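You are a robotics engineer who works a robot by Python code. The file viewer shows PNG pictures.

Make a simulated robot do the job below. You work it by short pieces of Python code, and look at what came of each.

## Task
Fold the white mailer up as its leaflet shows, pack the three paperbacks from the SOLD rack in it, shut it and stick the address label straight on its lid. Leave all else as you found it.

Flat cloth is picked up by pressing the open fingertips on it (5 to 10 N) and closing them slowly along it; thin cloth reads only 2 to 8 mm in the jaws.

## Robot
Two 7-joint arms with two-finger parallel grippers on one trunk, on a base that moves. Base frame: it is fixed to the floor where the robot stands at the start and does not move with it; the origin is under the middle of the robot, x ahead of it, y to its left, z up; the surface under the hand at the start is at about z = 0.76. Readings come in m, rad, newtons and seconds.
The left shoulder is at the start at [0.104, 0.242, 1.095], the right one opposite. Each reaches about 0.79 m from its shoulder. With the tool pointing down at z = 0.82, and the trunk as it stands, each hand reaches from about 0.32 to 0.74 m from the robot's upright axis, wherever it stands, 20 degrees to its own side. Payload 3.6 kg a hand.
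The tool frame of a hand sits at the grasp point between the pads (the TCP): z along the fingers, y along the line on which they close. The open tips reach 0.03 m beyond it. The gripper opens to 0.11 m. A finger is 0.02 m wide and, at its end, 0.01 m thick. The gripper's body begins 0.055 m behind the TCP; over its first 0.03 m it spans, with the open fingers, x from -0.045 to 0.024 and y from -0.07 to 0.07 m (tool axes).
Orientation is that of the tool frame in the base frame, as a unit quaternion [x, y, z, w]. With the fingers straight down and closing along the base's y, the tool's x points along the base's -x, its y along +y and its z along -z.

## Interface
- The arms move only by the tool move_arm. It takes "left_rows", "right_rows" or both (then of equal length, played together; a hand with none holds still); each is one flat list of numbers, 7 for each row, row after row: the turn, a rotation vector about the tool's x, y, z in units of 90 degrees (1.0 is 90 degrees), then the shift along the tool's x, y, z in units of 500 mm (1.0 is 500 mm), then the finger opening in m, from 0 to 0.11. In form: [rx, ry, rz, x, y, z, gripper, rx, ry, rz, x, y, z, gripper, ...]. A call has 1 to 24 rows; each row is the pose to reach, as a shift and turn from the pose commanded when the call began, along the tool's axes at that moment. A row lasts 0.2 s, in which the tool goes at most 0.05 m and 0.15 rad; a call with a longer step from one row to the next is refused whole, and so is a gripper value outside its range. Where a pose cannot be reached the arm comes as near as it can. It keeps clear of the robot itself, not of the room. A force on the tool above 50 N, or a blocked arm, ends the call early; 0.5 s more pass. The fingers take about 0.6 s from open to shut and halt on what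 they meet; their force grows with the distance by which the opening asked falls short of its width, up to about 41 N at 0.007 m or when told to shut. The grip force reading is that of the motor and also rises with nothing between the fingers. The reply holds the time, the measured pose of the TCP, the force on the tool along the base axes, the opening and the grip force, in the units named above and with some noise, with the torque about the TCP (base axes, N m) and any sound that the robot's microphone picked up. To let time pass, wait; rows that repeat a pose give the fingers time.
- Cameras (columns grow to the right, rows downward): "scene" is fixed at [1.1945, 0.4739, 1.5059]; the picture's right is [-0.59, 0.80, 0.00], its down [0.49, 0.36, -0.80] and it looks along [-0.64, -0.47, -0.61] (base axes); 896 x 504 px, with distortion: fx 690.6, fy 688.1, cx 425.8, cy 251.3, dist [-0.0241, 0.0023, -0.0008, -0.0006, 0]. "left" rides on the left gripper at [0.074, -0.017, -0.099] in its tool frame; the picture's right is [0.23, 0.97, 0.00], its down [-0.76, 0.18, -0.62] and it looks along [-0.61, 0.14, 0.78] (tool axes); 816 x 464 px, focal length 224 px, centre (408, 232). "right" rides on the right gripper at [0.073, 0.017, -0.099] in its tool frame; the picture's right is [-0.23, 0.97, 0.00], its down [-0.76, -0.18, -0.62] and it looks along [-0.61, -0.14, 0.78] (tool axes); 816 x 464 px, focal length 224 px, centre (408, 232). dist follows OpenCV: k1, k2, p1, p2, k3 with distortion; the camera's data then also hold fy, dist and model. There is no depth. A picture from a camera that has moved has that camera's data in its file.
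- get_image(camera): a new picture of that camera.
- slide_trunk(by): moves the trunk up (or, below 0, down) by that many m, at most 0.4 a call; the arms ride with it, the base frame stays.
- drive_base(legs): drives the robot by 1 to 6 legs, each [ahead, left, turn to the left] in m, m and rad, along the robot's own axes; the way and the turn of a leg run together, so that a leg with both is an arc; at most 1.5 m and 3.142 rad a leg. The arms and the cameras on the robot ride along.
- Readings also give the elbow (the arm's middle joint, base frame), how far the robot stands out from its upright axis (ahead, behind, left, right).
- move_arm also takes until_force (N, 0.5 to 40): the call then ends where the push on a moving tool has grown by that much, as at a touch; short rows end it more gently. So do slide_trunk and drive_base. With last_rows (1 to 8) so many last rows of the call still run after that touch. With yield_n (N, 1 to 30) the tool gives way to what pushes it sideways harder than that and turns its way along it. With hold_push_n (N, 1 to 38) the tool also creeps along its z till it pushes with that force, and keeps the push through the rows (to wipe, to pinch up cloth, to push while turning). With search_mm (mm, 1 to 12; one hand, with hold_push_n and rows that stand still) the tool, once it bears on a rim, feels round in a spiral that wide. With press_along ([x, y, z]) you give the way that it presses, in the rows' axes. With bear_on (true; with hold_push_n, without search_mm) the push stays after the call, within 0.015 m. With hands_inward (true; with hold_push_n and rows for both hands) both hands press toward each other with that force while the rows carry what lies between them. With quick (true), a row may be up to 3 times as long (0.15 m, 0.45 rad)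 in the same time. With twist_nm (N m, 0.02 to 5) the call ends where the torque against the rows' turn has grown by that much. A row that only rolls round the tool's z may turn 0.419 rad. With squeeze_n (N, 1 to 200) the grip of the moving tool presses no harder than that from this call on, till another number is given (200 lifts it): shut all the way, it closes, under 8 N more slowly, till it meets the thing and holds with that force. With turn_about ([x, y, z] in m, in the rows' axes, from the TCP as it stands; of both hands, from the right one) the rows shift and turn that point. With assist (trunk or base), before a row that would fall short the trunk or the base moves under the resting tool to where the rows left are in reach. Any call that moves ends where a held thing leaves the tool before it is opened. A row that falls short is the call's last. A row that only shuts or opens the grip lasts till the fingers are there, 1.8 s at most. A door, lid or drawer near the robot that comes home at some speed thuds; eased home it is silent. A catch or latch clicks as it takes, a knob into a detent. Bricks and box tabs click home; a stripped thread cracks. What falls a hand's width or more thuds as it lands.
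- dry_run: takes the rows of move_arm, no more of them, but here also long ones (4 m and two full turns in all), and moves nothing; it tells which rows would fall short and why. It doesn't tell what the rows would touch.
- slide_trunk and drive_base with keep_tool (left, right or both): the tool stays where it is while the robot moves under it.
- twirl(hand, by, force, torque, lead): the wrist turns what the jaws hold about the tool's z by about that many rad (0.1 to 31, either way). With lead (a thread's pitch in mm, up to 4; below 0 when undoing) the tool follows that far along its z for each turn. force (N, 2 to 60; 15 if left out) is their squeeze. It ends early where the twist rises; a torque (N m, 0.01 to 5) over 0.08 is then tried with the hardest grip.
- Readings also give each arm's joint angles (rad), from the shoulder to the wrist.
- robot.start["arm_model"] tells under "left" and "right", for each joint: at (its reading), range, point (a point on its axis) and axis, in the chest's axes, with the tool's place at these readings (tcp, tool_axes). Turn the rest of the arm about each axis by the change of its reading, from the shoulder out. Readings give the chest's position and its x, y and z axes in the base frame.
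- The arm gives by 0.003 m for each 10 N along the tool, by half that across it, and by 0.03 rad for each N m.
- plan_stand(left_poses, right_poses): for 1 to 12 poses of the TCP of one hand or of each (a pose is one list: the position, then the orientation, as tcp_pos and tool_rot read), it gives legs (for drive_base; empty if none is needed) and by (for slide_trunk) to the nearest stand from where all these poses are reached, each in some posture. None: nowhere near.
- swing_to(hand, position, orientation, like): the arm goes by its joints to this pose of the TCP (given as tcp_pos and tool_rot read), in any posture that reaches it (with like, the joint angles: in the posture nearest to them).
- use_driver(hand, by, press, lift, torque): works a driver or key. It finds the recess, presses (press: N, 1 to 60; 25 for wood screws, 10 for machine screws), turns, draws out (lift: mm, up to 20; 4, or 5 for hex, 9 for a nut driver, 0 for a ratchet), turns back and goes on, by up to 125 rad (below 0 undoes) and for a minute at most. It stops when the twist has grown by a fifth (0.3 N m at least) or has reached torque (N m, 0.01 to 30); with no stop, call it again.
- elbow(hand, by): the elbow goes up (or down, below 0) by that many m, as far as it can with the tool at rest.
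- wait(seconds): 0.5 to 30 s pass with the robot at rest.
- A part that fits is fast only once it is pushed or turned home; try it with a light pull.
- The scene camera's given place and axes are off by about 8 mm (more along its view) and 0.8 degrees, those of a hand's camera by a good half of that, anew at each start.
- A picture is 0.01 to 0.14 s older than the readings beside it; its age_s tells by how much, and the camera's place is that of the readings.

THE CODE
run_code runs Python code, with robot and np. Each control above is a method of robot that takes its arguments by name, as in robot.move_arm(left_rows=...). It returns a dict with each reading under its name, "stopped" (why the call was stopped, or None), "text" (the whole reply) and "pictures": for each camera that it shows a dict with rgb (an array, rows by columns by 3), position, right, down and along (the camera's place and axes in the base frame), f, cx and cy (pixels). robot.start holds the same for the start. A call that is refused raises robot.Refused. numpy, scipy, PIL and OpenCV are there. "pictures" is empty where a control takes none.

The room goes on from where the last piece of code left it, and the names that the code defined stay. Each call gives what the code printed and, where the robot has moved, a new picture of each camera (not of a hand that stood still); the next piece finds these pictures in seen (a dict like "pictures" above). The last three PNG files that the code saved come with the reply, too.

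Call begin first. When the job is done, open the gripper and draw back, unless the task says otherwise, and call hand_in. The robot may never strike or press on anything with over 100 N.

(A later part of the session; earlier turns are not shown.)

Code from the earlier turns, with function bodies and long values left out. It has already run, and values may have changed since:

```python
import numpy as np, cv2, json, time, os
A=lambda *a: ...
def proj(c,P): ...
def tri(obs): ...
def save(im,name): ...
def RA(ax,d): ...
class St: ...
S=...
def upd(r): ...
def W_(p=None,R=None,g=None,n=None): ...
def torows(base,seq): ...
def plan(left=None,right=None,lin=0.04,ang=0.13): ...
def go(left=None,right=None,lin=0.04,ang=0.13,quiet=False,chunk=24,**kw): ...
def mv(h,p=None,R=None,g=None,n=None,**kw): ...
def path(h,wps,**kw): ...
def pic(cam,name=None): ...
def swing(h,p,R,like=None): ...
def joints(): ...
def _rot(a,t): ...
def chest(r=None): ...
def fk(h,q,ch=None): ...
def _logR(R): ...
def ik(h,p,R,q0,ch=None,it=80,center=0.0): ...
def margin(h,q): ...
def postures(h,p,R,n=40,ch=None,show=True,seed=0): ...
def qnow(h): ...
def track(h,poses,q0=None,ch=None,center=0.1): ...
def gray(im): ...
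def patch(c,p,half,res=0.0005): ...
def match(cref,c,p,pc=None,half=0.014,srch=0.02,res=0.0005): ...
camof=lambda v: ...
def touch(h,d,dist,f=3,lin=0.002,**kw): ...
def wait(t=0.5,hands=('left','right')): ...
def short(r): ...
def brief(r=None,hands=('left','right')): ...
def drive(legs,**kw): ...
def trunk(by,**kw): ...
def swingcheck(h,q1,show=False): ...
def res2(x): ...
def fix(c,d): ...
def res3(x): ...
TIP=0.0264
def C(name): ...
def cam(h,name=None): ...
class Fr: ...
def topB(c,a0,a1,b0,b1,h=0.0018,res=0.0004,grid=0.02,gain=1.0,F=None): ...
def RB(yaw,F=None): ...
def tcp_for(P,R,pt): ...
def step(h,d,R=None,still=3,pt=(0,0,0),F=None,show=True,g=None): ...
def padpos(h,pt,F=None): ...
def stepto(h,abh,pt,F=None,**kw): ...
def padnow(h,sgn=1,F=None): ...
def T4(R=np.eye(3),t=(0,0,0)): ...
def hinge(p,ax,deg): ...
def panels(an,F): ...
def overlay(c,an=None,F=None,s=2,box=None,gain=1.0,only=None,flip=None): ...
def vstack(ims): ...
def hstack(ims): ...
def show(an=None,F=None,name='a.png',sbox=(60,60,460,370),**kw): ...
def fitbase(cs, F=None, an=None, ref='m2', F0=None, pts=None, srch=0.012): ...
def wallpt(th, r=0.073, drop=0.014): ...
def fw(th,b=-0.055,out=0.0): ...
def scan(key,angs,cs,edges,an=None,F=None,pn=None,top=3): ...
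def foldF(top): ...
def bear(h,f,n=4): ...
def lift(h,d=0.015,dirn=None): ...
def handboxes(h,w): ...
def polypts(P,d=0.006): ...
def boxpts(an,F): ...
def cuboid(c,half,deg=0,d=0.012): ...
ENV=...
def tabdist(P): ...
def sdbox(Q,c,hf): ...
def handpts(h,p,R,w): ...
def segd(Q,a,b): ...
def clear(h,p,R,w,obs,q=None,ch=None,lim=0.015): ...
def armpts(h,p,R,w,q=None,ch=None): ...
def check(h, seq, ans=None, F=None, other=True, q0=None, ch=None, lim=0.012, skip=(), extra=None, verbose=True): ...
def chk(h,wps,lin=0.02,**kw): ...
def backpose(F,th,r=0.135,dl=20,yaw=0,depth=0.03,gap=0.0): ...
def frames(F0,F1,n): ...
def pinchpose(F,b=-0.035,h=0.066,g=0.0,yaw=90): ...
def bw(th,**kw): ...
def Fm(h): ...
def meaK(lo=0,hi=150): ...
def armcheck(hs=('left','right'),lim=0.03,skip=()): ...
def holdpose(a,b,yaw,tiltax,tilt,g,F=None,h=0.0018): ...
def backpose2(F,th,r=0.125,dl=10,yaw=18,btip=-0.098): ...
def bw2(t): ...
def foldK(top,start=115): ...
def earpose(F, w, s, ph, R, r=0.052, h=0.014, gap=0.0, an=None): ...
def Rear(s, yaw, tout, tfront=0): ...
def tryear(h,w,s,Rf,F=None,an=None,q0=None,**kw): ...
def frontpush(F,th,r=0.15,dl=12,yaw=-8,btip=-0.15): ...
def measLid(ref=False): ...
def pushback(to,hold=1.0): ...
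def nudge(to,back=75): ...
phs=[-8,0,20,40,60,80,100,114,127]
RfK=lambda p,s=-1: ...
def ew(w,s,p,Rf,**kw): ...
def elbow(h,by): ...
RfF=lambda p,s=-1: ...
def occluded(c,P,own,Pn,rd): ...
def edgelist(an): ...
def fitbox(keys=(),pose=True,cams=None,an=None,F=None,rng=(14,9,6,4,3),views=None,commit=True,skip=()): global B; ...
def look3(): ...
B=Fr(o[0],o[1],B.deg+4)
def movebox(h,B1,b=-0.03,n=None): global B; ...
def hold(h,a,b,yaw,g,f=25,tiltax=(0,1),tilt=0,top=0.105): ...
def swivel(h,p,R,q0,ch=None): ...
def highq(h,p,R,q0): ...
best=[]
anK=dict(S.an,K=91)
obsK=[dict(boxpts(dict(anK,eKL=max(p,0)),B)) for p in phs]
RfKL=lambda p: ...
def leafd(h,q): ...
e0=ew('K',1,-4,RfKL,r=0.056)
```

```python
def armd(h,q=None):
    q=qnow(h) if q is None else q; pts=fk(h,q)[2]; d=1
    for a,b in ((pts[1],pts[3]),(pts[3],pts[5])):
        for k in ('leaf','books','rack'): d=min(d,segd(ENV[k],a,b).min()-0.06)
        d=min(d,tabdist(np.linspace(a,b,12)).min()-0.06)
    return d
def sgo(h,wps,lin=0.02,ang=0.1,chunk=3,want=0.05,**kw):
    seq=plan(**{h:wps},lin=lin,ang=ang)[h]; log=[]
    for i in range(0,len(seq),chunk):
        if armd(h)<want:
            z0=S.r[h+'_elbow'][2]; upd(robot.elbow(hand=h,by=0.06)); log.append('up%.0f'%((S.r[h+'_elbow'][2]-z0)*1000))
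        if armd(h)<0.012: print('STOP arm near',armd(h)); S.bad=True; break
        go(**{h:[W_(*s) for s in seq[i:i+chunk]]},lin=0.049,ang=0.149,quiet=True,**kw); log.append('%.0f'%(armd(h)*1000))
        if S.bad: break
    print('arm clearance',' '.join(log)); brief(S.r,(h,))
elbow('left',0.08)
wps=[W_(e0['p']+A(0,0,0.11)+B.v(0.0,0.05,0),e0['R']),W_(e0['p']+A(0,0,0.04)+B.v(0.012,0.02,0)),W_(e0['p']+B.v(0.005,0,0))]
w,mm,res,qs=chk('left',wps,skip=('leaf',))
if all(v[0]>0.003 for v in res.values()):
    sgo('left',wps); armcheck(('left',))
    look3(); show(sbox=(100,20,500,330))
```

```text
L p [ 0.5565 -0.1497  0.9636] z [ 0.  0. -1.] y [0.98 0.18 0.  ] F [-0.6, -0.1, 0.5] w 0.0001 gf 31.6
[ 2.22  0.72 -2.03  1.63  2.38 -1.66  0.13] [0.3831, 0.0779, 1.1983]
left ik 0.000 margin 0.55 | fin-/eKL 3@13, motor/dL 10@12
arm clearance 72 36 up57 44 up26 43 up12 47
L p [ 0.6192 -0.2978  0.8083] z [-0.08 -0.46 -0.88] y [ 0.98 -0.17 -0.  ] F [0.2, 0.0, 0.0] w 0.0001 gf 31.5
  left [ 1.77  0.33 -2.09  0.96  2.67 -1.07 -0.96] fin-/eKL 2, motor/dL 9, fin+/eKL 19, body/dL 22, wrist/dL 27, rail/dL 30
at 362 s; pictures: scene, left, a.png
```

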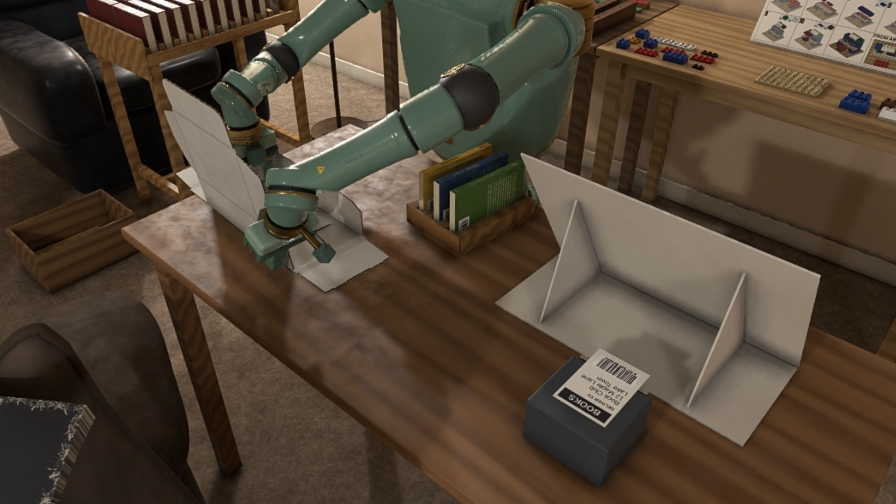

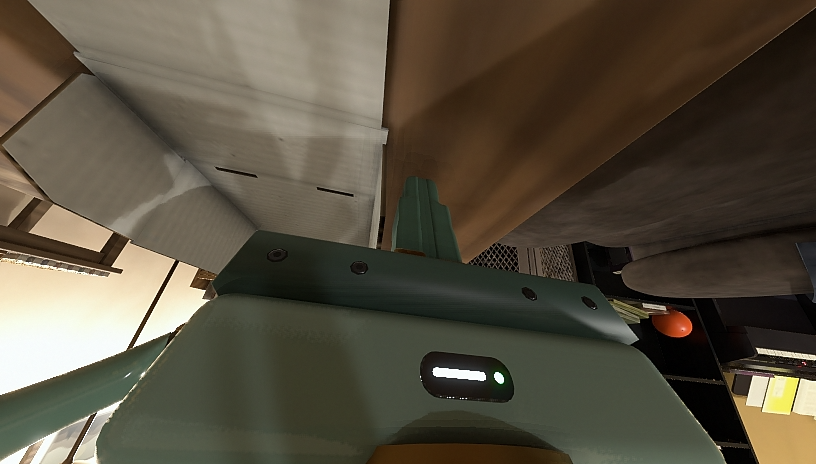

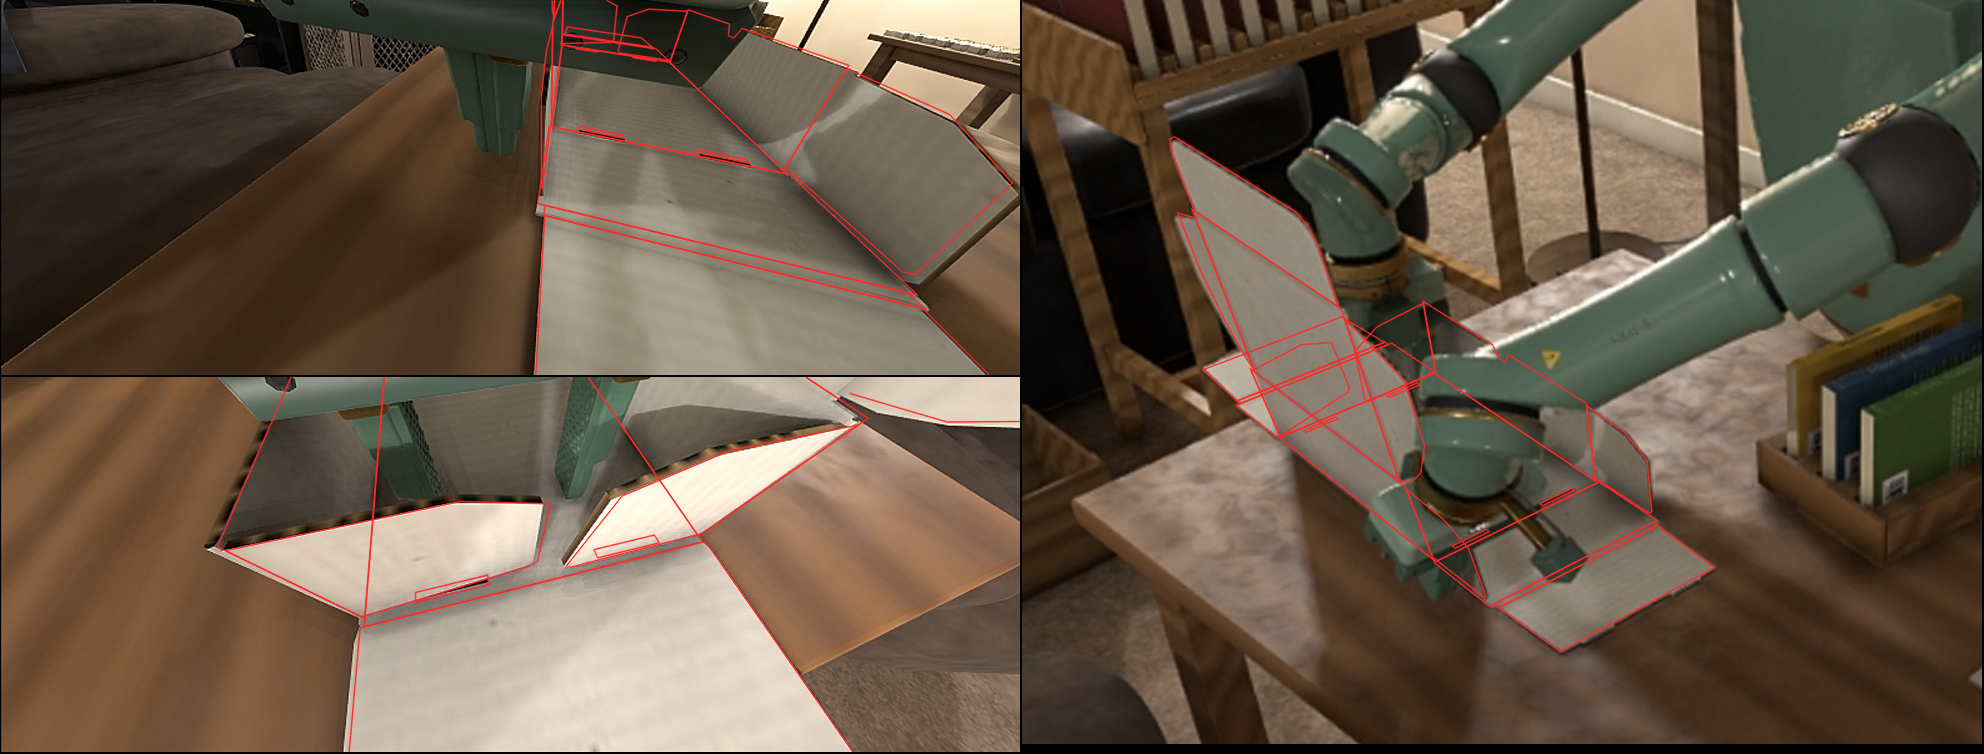

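```python
sgo('left',[ew('K',1,p,RfKL,r=0.056) for p in (0,10,20,30,40,50,60,70,80,90,100,110,120,129)]+[W_(n=3)],lin=0.008,chunk=6,want=0.04); print(Fm('left'))
sgo('left',[ew('K',1,p,RfKL,r=0.056) for p in (115,100,85,72)],lin=0.012,chunk=5,want=0.04)
S.an.update(eKL=90,K=85)
look3(); fitbox(('F','K','eFR','eKR','eKL','lid')); show(sbox=(100,20,500,330))
e0=ew('F',1,-12,lambda p:RfF(p,1),r=0.048)
wps=[W_(S.cmd['left'][0]+B.v(0,0.02,0.06)),W_(B.p(-0.02,0.19,0.135),e0['R']),W_(e0['p']+A(0,0,0.085)),e0]
w,mm,res,qs=chk('left',wps,skip=('leaf',))
```

```text
arm clearance 20 up50 84 116 118 136 135
L p [ 0.5172 -0.3671  0.8077] z [ 0.22 -0.24 -0.94] y [ 0.38  0.91 -0.15] F [0.4, 1.2, -0.4] w 0.0001 gf 31.3
[-0.6  0.6  0. ]
arm clearance 75 31
L p [ 0.5308 -0.3104  0.8097] z [ 0.16 -0.45 -0.88] y [ 0.78  0.6  -0.17] F [0.0, -0.2, 0.0] w 0.0001 gf 31.6
fit (0.4844 -0.4599 -10.1) {'F': 89.0, 'K': 81.7, 'eFR': 92.1, 'eKR': 86.5, 'eKL': 85.4, 'lid': 1.3} n 520 med 0.19
left ik 0.000 margin 0.51 | fin+/eFL 8@19
at 375 s; pictures: scene, left, a.png
```

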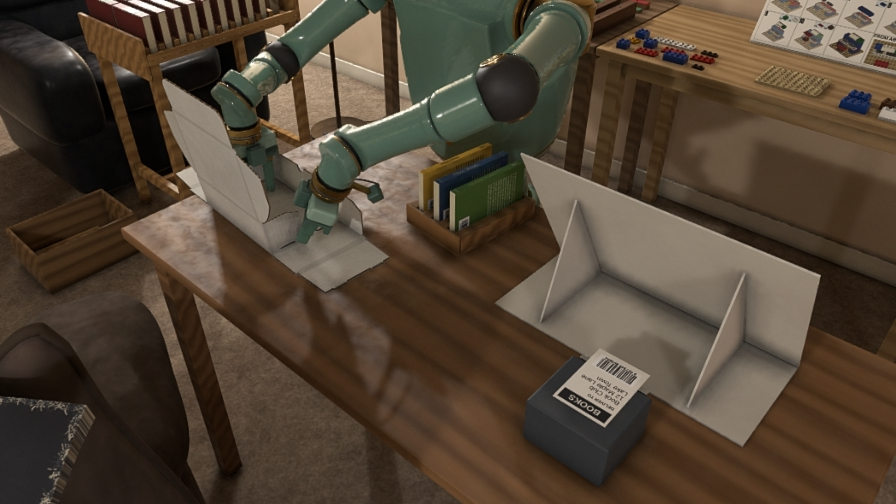

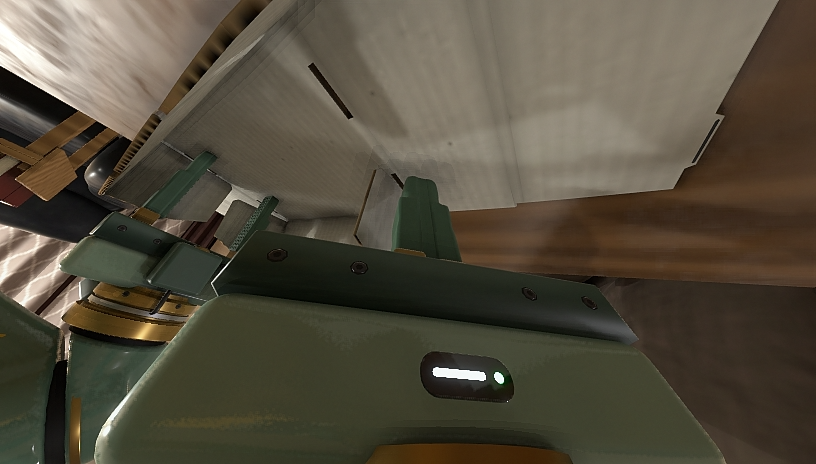

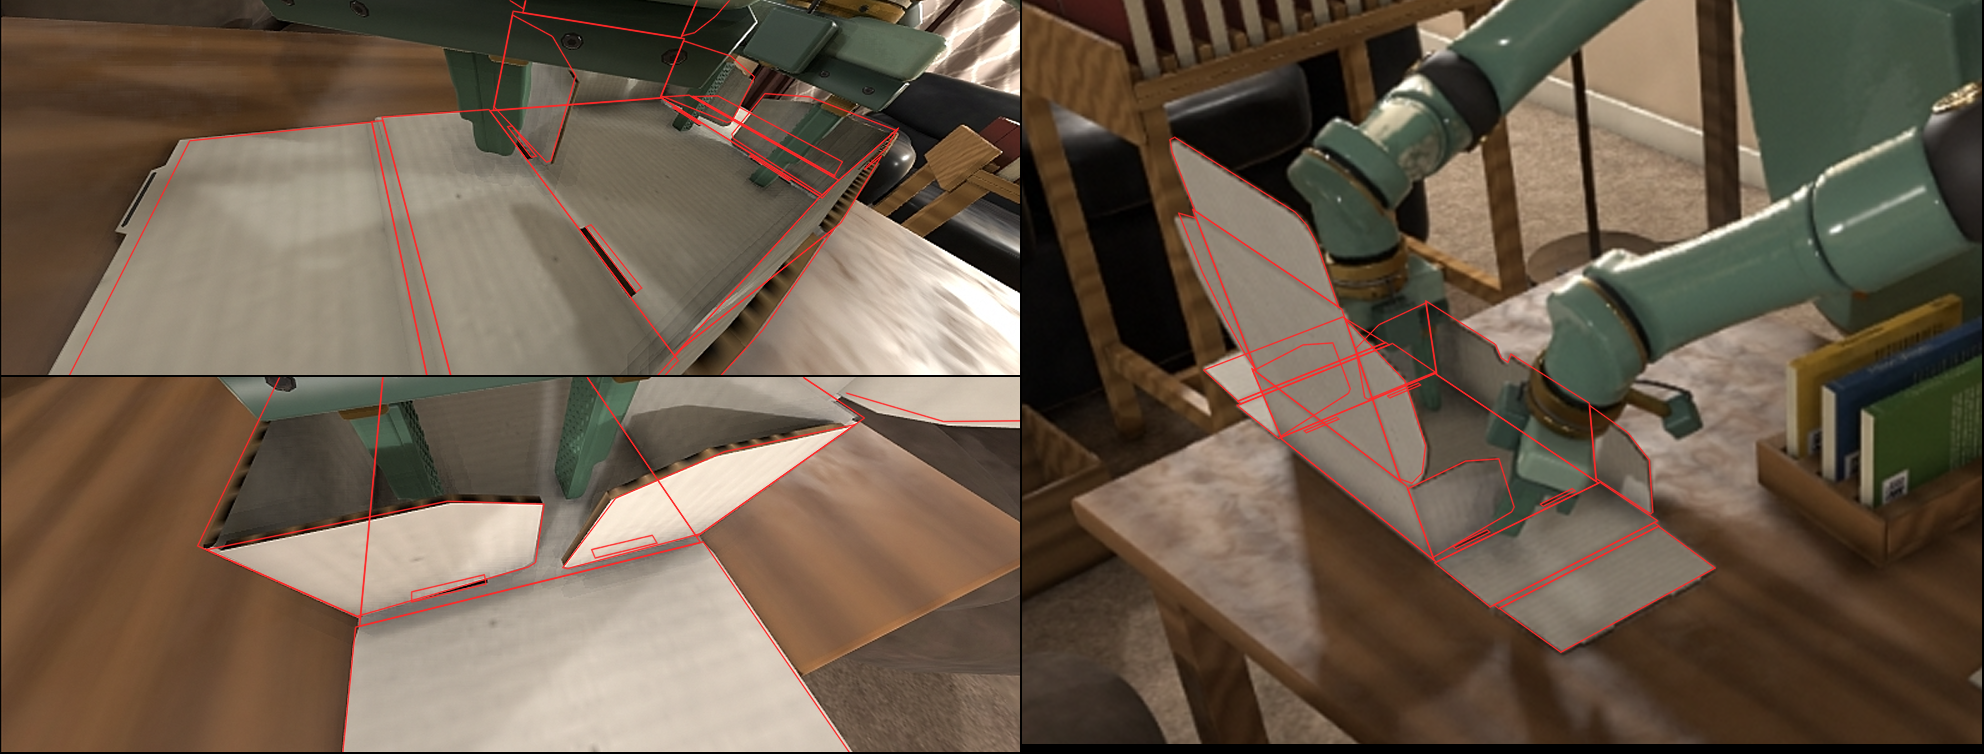

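```python
sgo('left',[ew('K',1,p,RfKL,r=0.056) for p in (90,105,120,133)]+[W_(n=3)],lin=0.01,chunk=4,want=0.06)
sgo('left',[ew('K',1,p,RfKL,r=0.056) for p in (115,100,85,78)],lin=0.012,chunk=3,want=0.06)
wps=[W_(S.cmd['left'][0]+B.v(0,0.025,0.06)),W_(B.p(-0.02,0.19,0.135),e0['R']),W_(e0['p']+A(0,0,0.085))]
sgo('left',wps,want=0.06)
sgo('left',[e0],lin=0.015,want=0.06,chunk=2)
RfFL=lambda p:RfF(p,1)
sgo('left',[ew('F',1,p,RfFL,r=0.048) for p in (0,10,20,30,40,50,60,70,80,90,100,110,120,129)]+[W_(n=3)],lin=0.008,chunk=4,want=0.06); print(Fm('left'))
sgo('left',[ew('F',1,p,RfFL,r=0.048) for p in (115,100,85,70)],lin=0.012,chunk=4,want=0.06)
sgo('left',[W_(S.cmd['left'][0]+A(0,0,0.10)),W_(B.p(-0.012,0.09,0.14),RB(-90),0.11)],want=0.06)
S.an.update(eFL=92,F=83,eKL=90)
look3(); fitbox(('F','K','eFR','eKR','eKL','eFL','lid')); show(sbox=(100,20,500,330))
```

```text
arm clearance up60 102 116 115 115
L p [ 0.5186 -0.369   0.8089] z [ 0.22 -0.24 -0.95] y [ 0.38  0.91 -0.15] F [0.2, 0.9, 1.3] w 0.0001 gf 32.0
arm clearance 75 52 up54 69
L p [ 0.5281 -0.3147  0.8094] z [ 0.16 -0.43 -0.89] y [ 0.69  0.69 -0.21] F [0.0, 0.4, 1.6] w 0.0001 gf 31.3
arm clearance 56 up60 96 100 117 129 142 146
L p [ 0.4095 -0.2847  0.8892] z [-0.    0.01 -1.  ] y [1. 0. 0.] F [-0.2, -0.4, -0.1] w 0.0001 gf 31.9
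arm clearance 134 114 91
L p [ 0.4095 -0.284   0.8064] z [-0.    0.01 -1.  ] y [ 1.  0. -0.] F [0.4, 0.3, 0.5] w 0.0001 gf 31.6
arm clearance 97 97 97 101 115 127 126
L p [ 0.4749 -0.3546  0.8053] z [-0.    0.01 -1.  ] y [1.   0.01 0.  ] F [-0.4, 1.3, 0.1] w 0.0001 gf 31.2
[0.1 1.4 0.2]
arm clearance 105 102
L p [ 0.4732 -0.3098  0.8054] z [ 0.    0.01 -1.  ] y [ 1. -0.  0.] F [0.4, -0.6, -0.3] w 0.0001 gf 31.2
arm clearance 125 141 156
L p [ 0.4875 -0.3705  0.9061] z [-0.    0.01 -1.  ] y [ 0.98 -0.17 -0.01] F [-0.9, -0.9, -0.5] w 0.11 gf 0.1
fit (0.4848 -0.4585 -9.9) {'F': 85.6, 'K': 80.8, 'eFR': 90.9, 'eKR': 85.6, 'eKL': 92.8, 'eFL': 86.3, 'lid': 1.4} n 606 med 0.17
at 407 s; pictures: scene, left, a.png
```

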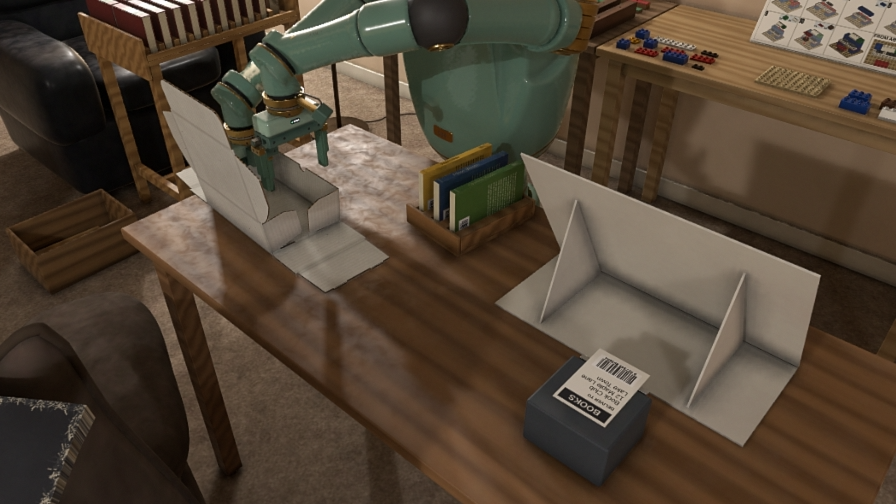

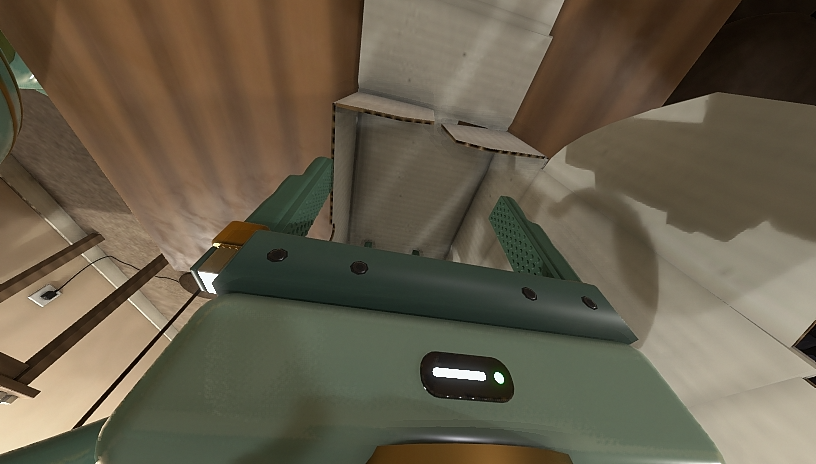

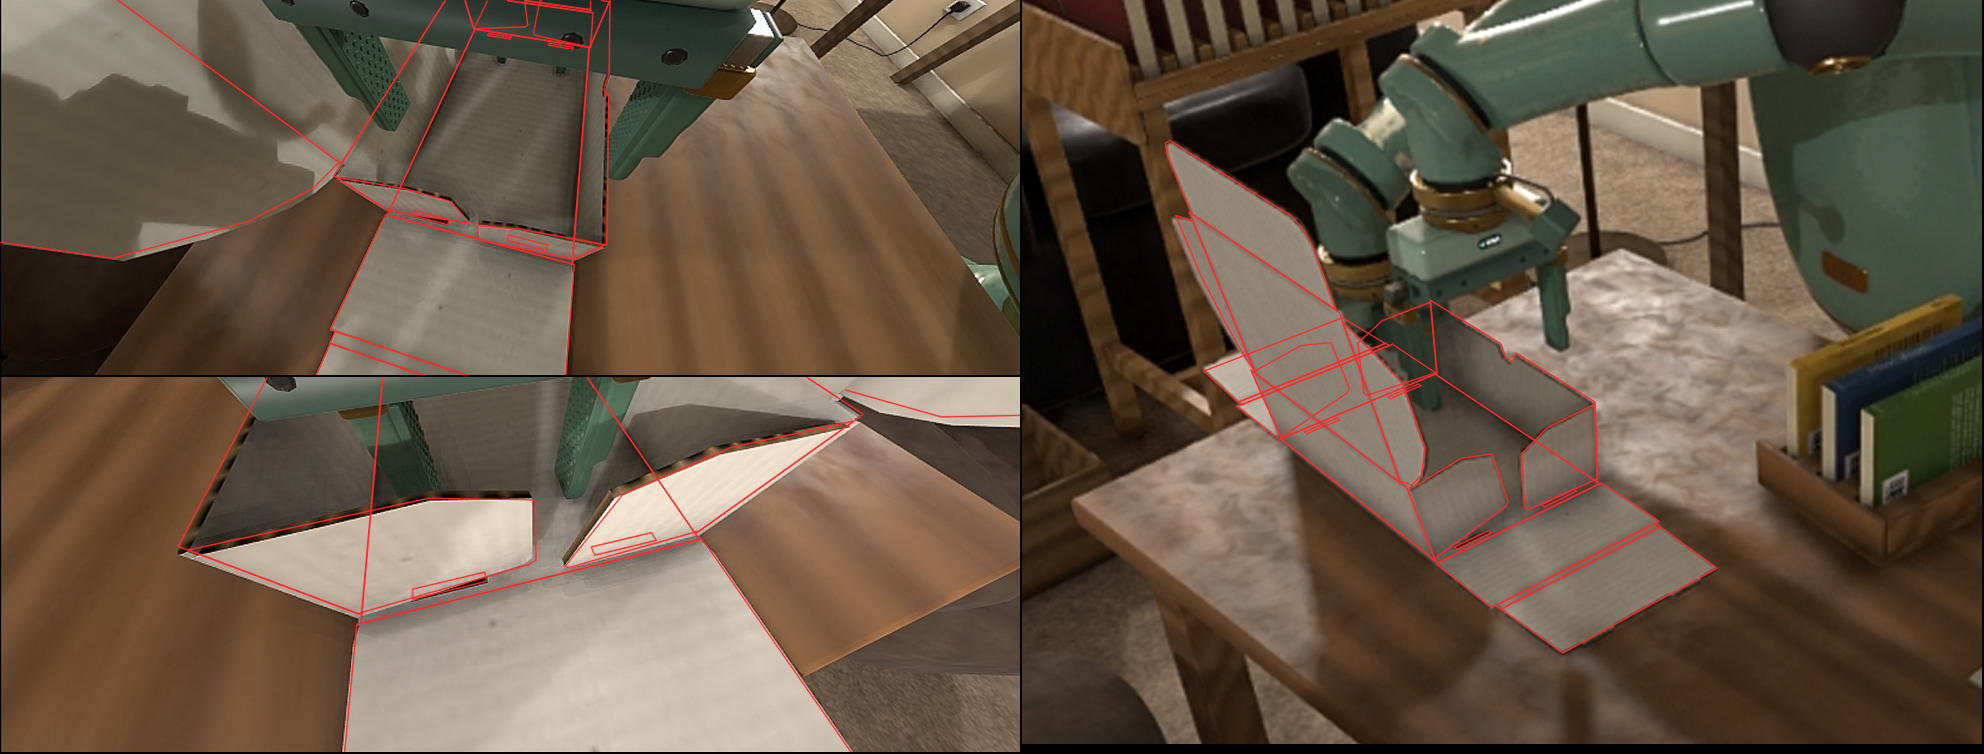

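```python
def presspose(a,b,h,R):
    low=min((R@A(sx*0.01,sy*0.008,0))[2] for sx in(1,-1) for sy in(1,-1))
    return W_(B.p(a,b,h-low)-R[:,2]*TIP,R,0.0)
Rp=B.R@Rear(1,0,0,8)
wps=[presspose(0.02,0.115,0.11,Rp),presspose(0.036,0.115,0.085,Rp),presspose(0.033,0.115,0.0715,Rp)]
chk('left',wps,skip=('leaf','eKL'),ans=dict(S.an,K=88))
sgo('left',wps[:2],want=0.06)
go(left=wps[2:]+[W_(n=3)],lin=0.003); print(padnow('left'))
look3(); S.an['K']=85; fitbox(('F','K','eKR','eKL','lid'))
go(left=[presspose(0.02,0.115,0.10,Rp)],lin=0.01)
look3(); fitbox(('F','K','eFR','eKR','eKL','eFL','lid')); show(sbox=(100,20,500,330))
```

```text
left ik 0.000 margin 0.58 | motor/dL 10@14, motor/lid 11@14
arm clearance 159 165 167 167 164 153
L p [ 0.535  -0.3488  0.8772] z [ 0.14 -0.02 -0.99] y [0.18 0.98 0.  ] F [0.4, -0.6, -0.8] w 0.0 gf 31.7
L p [ 0.5323 -0.3513  0.8638] z [ 0.14 -0.02 -0.99] y [0.18 0.98 0.  ] F [0.8, -0.1, 0.1] w 0.0 gf 32.5
[0.0319 0.1138 0.0731]
fit (0.4854 -0.4589 -10.0) {'F': 85.0, 'K': 80.8, 'eKR': 85.8, 'eKL': 92.8, 'lid': 1.7} n 550 med 0.18
L p [ 0.52   -0.3494  0.8937] z [ 0.14 -0.02 -0.99] y [0.18 0.98 0.  ] F [0.3, -0.4, -0.6] w 0.0 gf 31.5
fit (0.4855 -0.4592 -10.0) {'F': 85.0, 'K': 81.4, 'eFR': 91.3, 'eKR': 86.1, 'eKL': 92.7, 'eFL': 85.9, 'lid': 0.7} n 573 med 0.21
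at 416 s; pictures: scene, left, a.png
```

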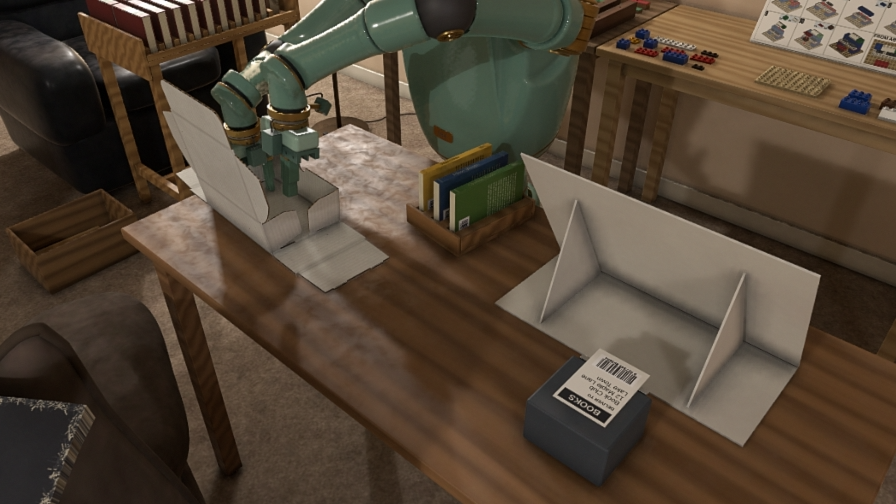

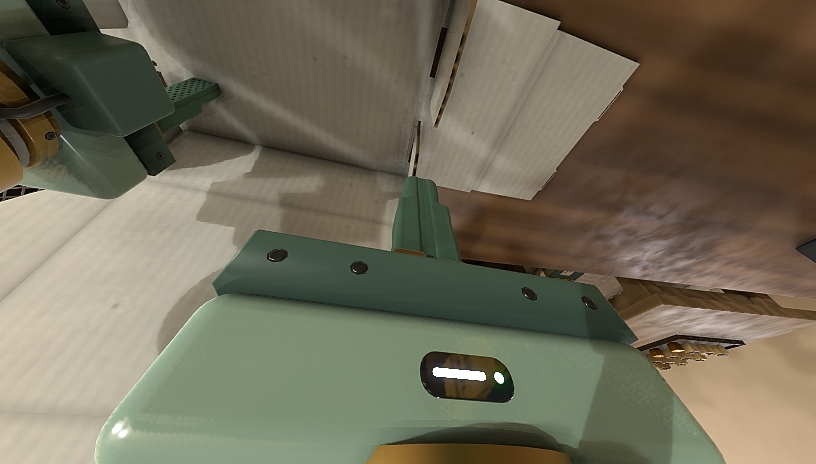

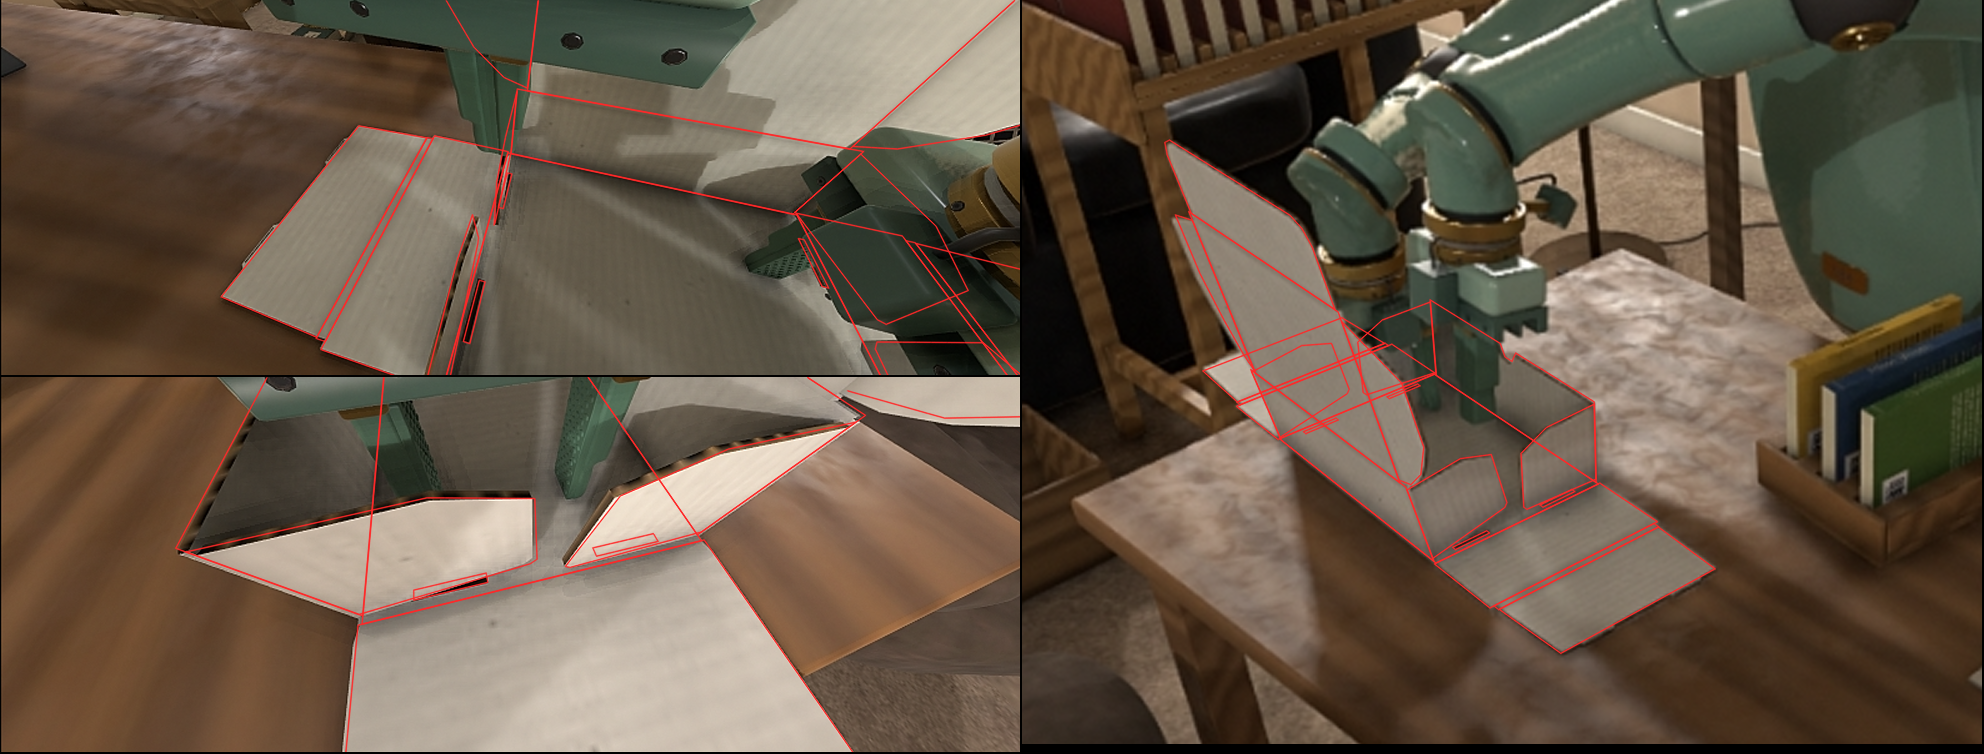

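```python
go(left=[presspose(0.036,0.115,0.08,Rp)],lin=0.01,quiet=True)
for hh in (0.069,0.067):
    go(left=[presspose(0.034,0.115,hh,Rp),W_(n=3)],lin=0.003); print(padnow('left'))
    look3(); fitbox(('F','K','eKR','eKL','lid'),rng=(25,14,9,6,4))
    if S.an['K']>86: break
go(left=[presspose(0.02,0.115,0.10,Rp)],lin=0.01)
look3(); fitbox(('F','K','eFR','eKR','eKL','eFL','lid')); show(sbox=(100,20,500,330))
```

```text
L p [ 0.5349 -0.3516  0.8634] z [ 0.14 -0.02 -0.99] y [0.18 0.98 0.  ] F [-1.1, 0.3, 4.4] w 0.0 gf 31.4
[0.0335 0.1146 0.0727]
fit (0.4849 -0.4593 -10.0) {'F': 85.4, 'K': 80.9, 'eKR': 86.1, 'eKL': 93.1, 'lid': 1.5} n 554 med 0.25
L p [ 0.5316 -0.3513  0.8617] z [ 0.14 -0.02 -0.99] y [0.18 0.98 0.  ] F [-2.8, 0.3, 5.0] w 0.0 gf 31.9
[0.031  0.1145 0.071 ]
fit (0.4855 -0.4595 -10.1) {'F': 84.9, 'K': 83.0, 'eKR': 86.4, 'eKL': 93.5, 'lid': 0.7} n 546 med 0.26
L p [ 0.5208 -0.3486  0.892 ] z [ 0.14 -0.02 -0.99] y [0.18 0.98 0.  ] F [-0.5, 0.2, -1.2] w 0.0 gf 31.6
fit (0.4854 -0.4591 -10.0) {'F': 85.1, 'K': 82.8, 'eFR': 91.3, 'eKR': 86.0, 'eKL': 92.8, 'eFL': 85.9, 'lid': 1.0} n 571 med 0.18
at 420 s; pictures: scene, a.png
```

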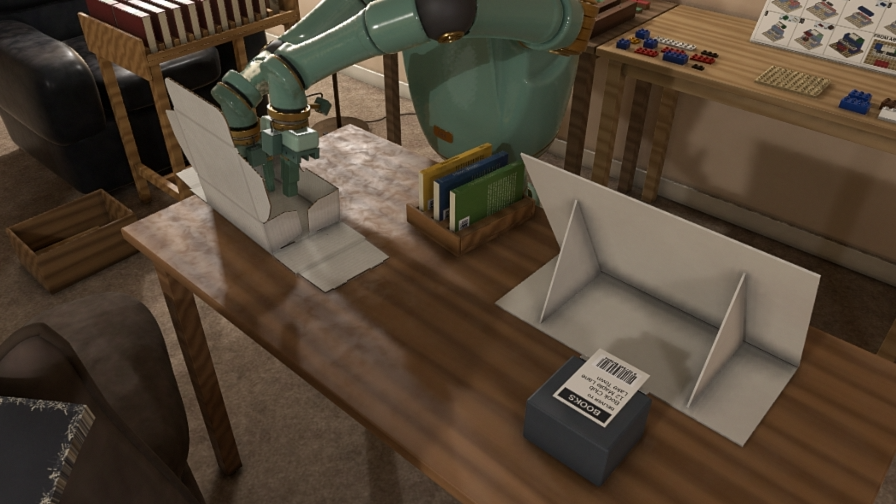

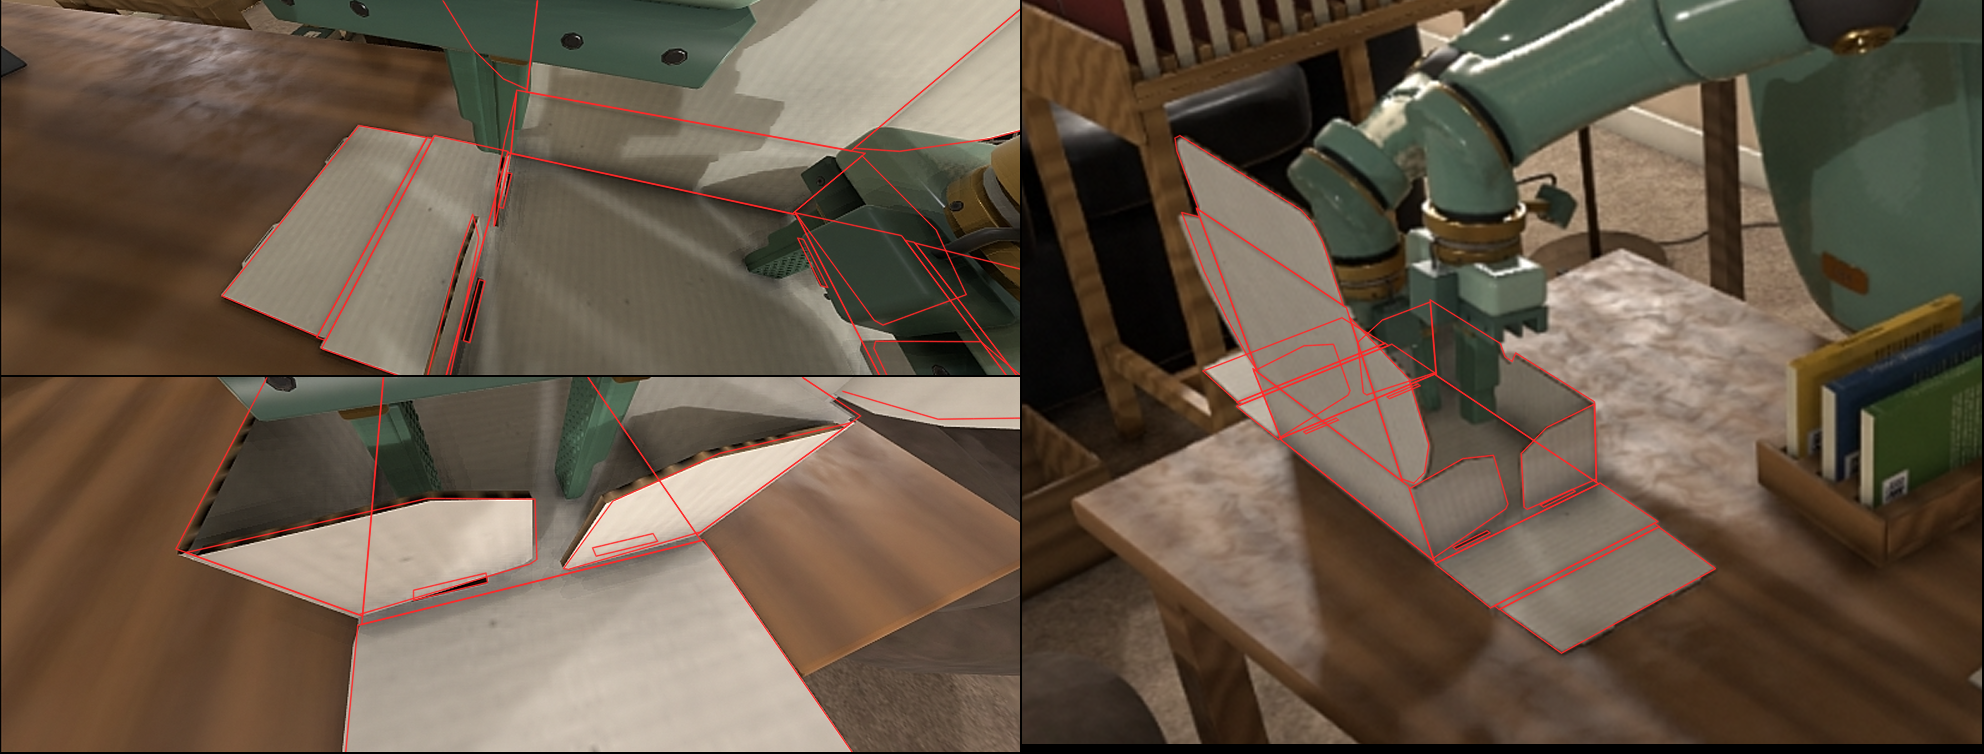

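```python
go(left=[presspose(0.038,0.115,0.078,Rp)],lin=0.01,quiet=True)
go(left=[presspose(0.038,0.115,0.0695,Rp),presspose(0.030,0.115,0.0655,Rp),W_(n=3)],lin=0.002); print(padnow('left'))
go(left=[presspose(0.026,0.115,0.085,Rp),presspose(-0.02,0.10,0.10,Rp)],lin=0.008,quiet=True)
look3(); S.an['K']=86; fitbox(('F','K','eKR','eKL','lid'),rng=(25,14,9,6,4))
# front wall: a nudge from outside at its top
Rq=B.R@Rear(1,0,0,0)
wps=[presspose(-0.10,0.085,0.10,Rq),presspose(-0.10,0.085,0.06,Rq),presspose(-0.0885,0.085,0.06,Rq)]
chk('left',wps,skip=('leaf',))
sgo('left',wps[:2],want=0.06); go(left=wps[2:]+[W_(n=2)],lin=0.003)
go(left=[wps[1],presspose(-0.10,0.12,0.11,Rq)],lin=0.012,quiet=True)
look3(); fitbox(('F','K','eFR','eKR','eKL','eFL','lid')); show(sbox=(100,20,500,330))
```

```text
L p [ 0.5306 -0.3499  0.8586] z [ 0.14 -0.02 -0.99] y [0.18 0.98 0.  ] F [-0.1, 0.8, -0.1] w 0.0 gf 31.3
[0.0293 0.1154 0.0679]
fit (0.4838 -0.4589 -9.8) {'F': 86.1, 'K': 87.1, 'eKR': 85.6, 'eKL': 84.7, 'lid': 2.5} n 602 med 0.40
left ik 0.000 margin 0.55 | tip-/F -2@6, tip+/F -2@6
arm clearance 181 164
L p [ 0.3973 -0.3591  0.8517] z [ 0.  0. -1.] y [0.17 0.99 0.  ] F [-1.0, 1.0, 0.5] w 0.0 gf 32.1
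L p [ 0.4095 -0.3618  0.8519] z [ 0.  0. -1.] y [0.17 0.99 0.  ] F [-0.6, 0.4, 0.4] w 0.0 gf 31.7
fit (0.4842 -0.4592 -9.9) {'F': 86.2, 'K': 87.8, 'eFR': 91.7, 'eKR': 86.0, 'eKL': 78.1, 'eFL': 85.5, 'lid': 1.7} n 577 med 0.17
at 432 s; pictures: scene, left, a.png
```

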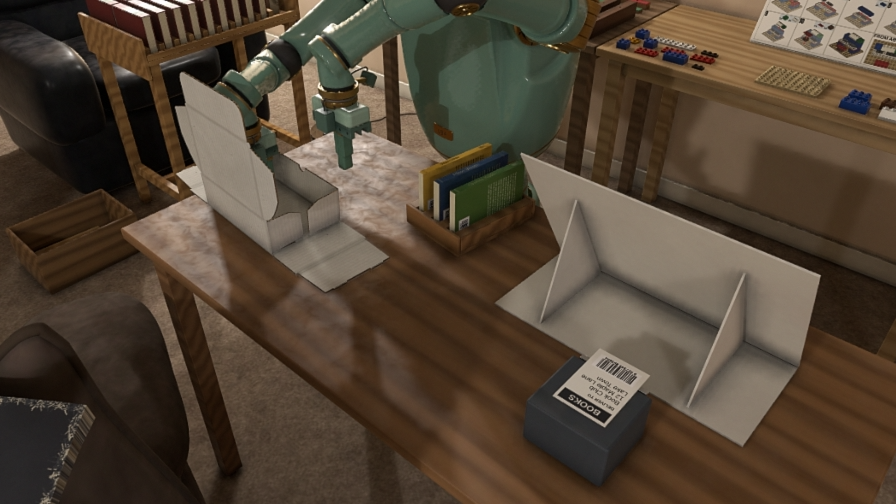

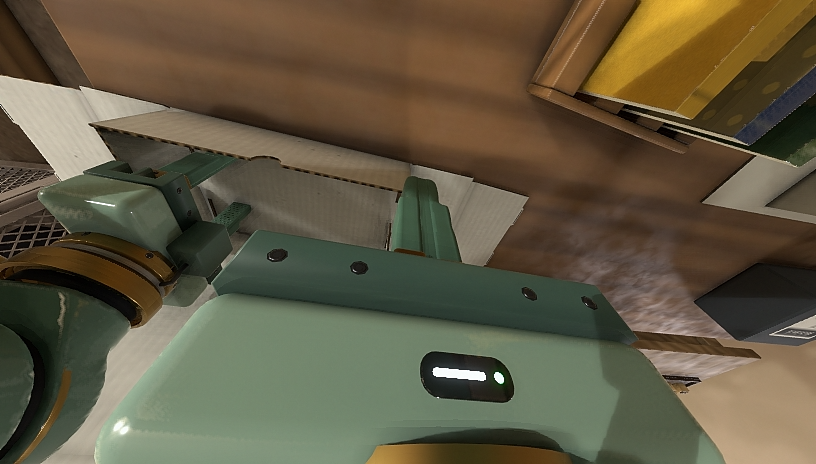

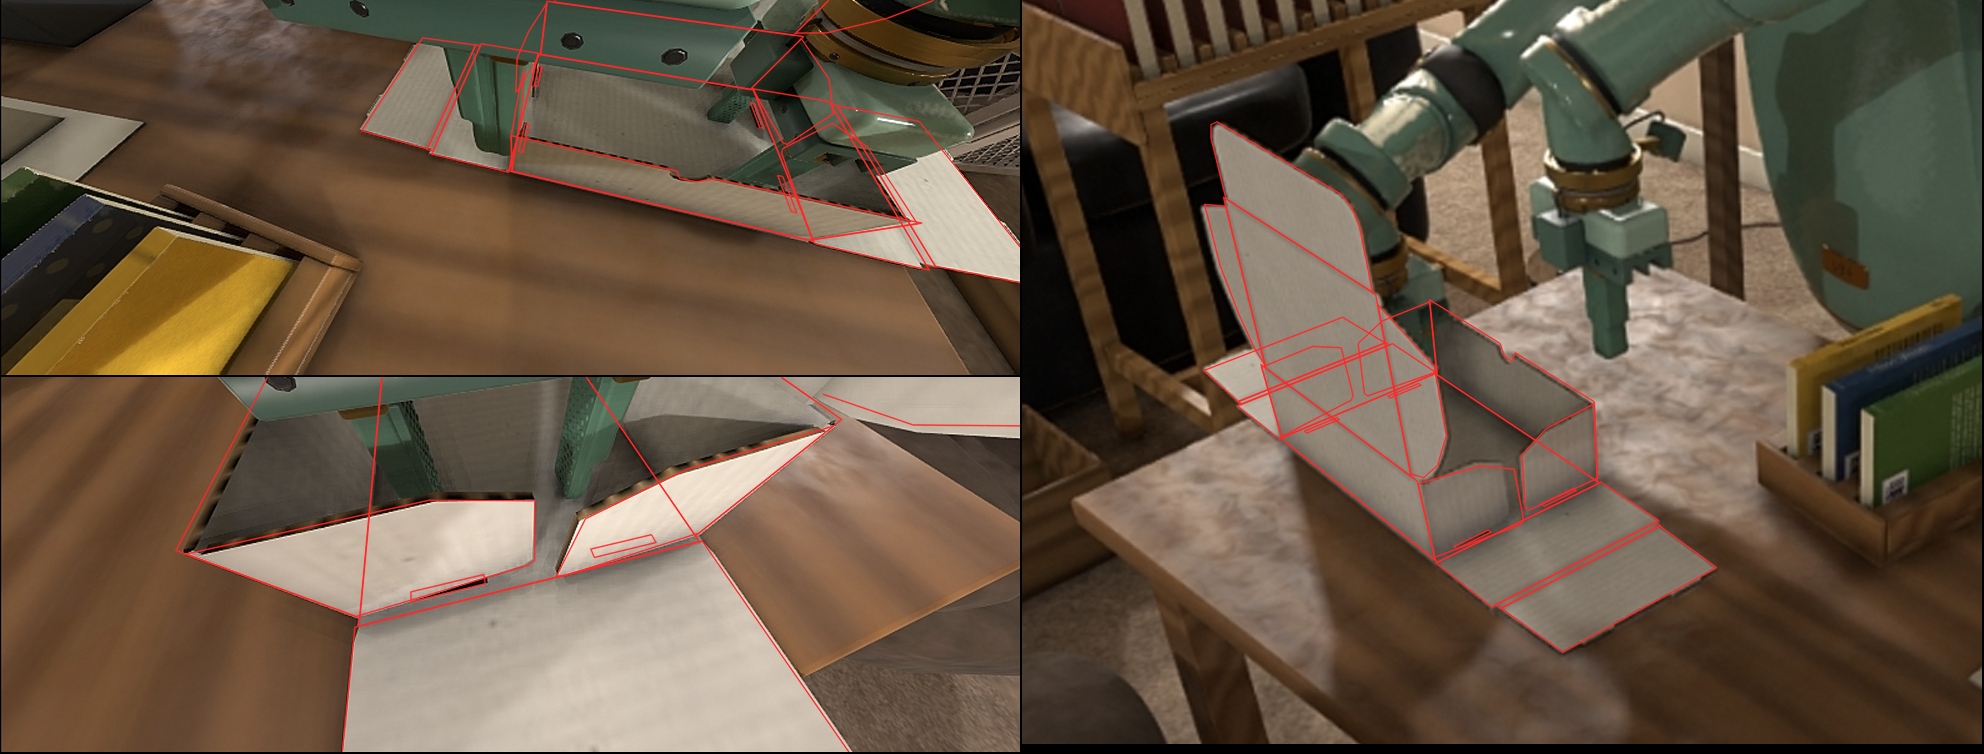

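```python
wps=[presspose(-0.02,0.16,0.11,Rq),presspose(0.006,0.155,0.042,Rq),presspose(0.006,0.1255,0.042,Rq)]
chk('left',wps,skip=('leaf',))
sgo('left',wps[:2],want=0.06); go(left=wps[2:]+[W_(n=2)],lin=0.004)
go(left=[wps[1]],lin=0.012,quiet=True)
padL=A(0,0.055,TIP)
RS=RA(B.v(1,0),-2.2)@RB(0)
print('inner finger higher by',(RS@A(0,-0.11,0))[2])
wps=[W_(tcp_for(B.p(0,0.25,0.07),RS,padL),RS,0.06),W_(tcp_for(B.p(0,0.278,0.03),RS,padL),RS,0.11)]
chk('left',wps,skip=('leaf',))
sgo('left',wps,want=0.07)
look3(); S.an['eKL']=90; fitbox(('F','K','eKL','eFL','lid')); show(sbox=(100,20,500,330))
save(topB(S.c['left'],-0.09,0.09,0.10,0.30,res=0.00025,grid=0.01),'b.png')
```

```text
left ik 0.000 margin 0.54 | tip+/eKL -4@10, tip-/eKL -2@9, tip-/eFL 2@10, tip+/eFL 3@10, fin-/eKL 5@9, fin+/eKL 5@10, fin-/eFL 8@10, fin+/eFL 9@10, fore/tuck 22@10
arm clearance 158 138 111
L p [ 0.5147 -0.3076  0.8346] z [ 0.  0. -1.] y [0.17 0.99 0.  ] F [0.5, -1.3, 0.0] w 0.0 gf 31.4
L p [ 0.5088 -0.3379  0.8343] z [ 0.  0. -1.] y [0.17 0.99 0.  ] F [-0.4, -1.3, -0.1] w 0.0 gf 31.9
inner finger higher by 0.004222658999627195
left ik 0.000 margin 0.60 | 
arm clearance 101 70
L p [ 0.5225 -0.24    0.8236] z [-0.   -0.03 -1.  ] y [ 0.17  0.99 -0.03] F [0.2, 0.8, -0.2] w 0.1099 gf 0.0
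fit (0.4857 -0.4594 -10.1) {'F': 86.2, 'K': 89.4, 'eKL': 91.2, 'eFL': 83.5, 'lid': 0.0} n 458 med 0.21
at 440 s; pictures: scene, left, a.png, b.png
```

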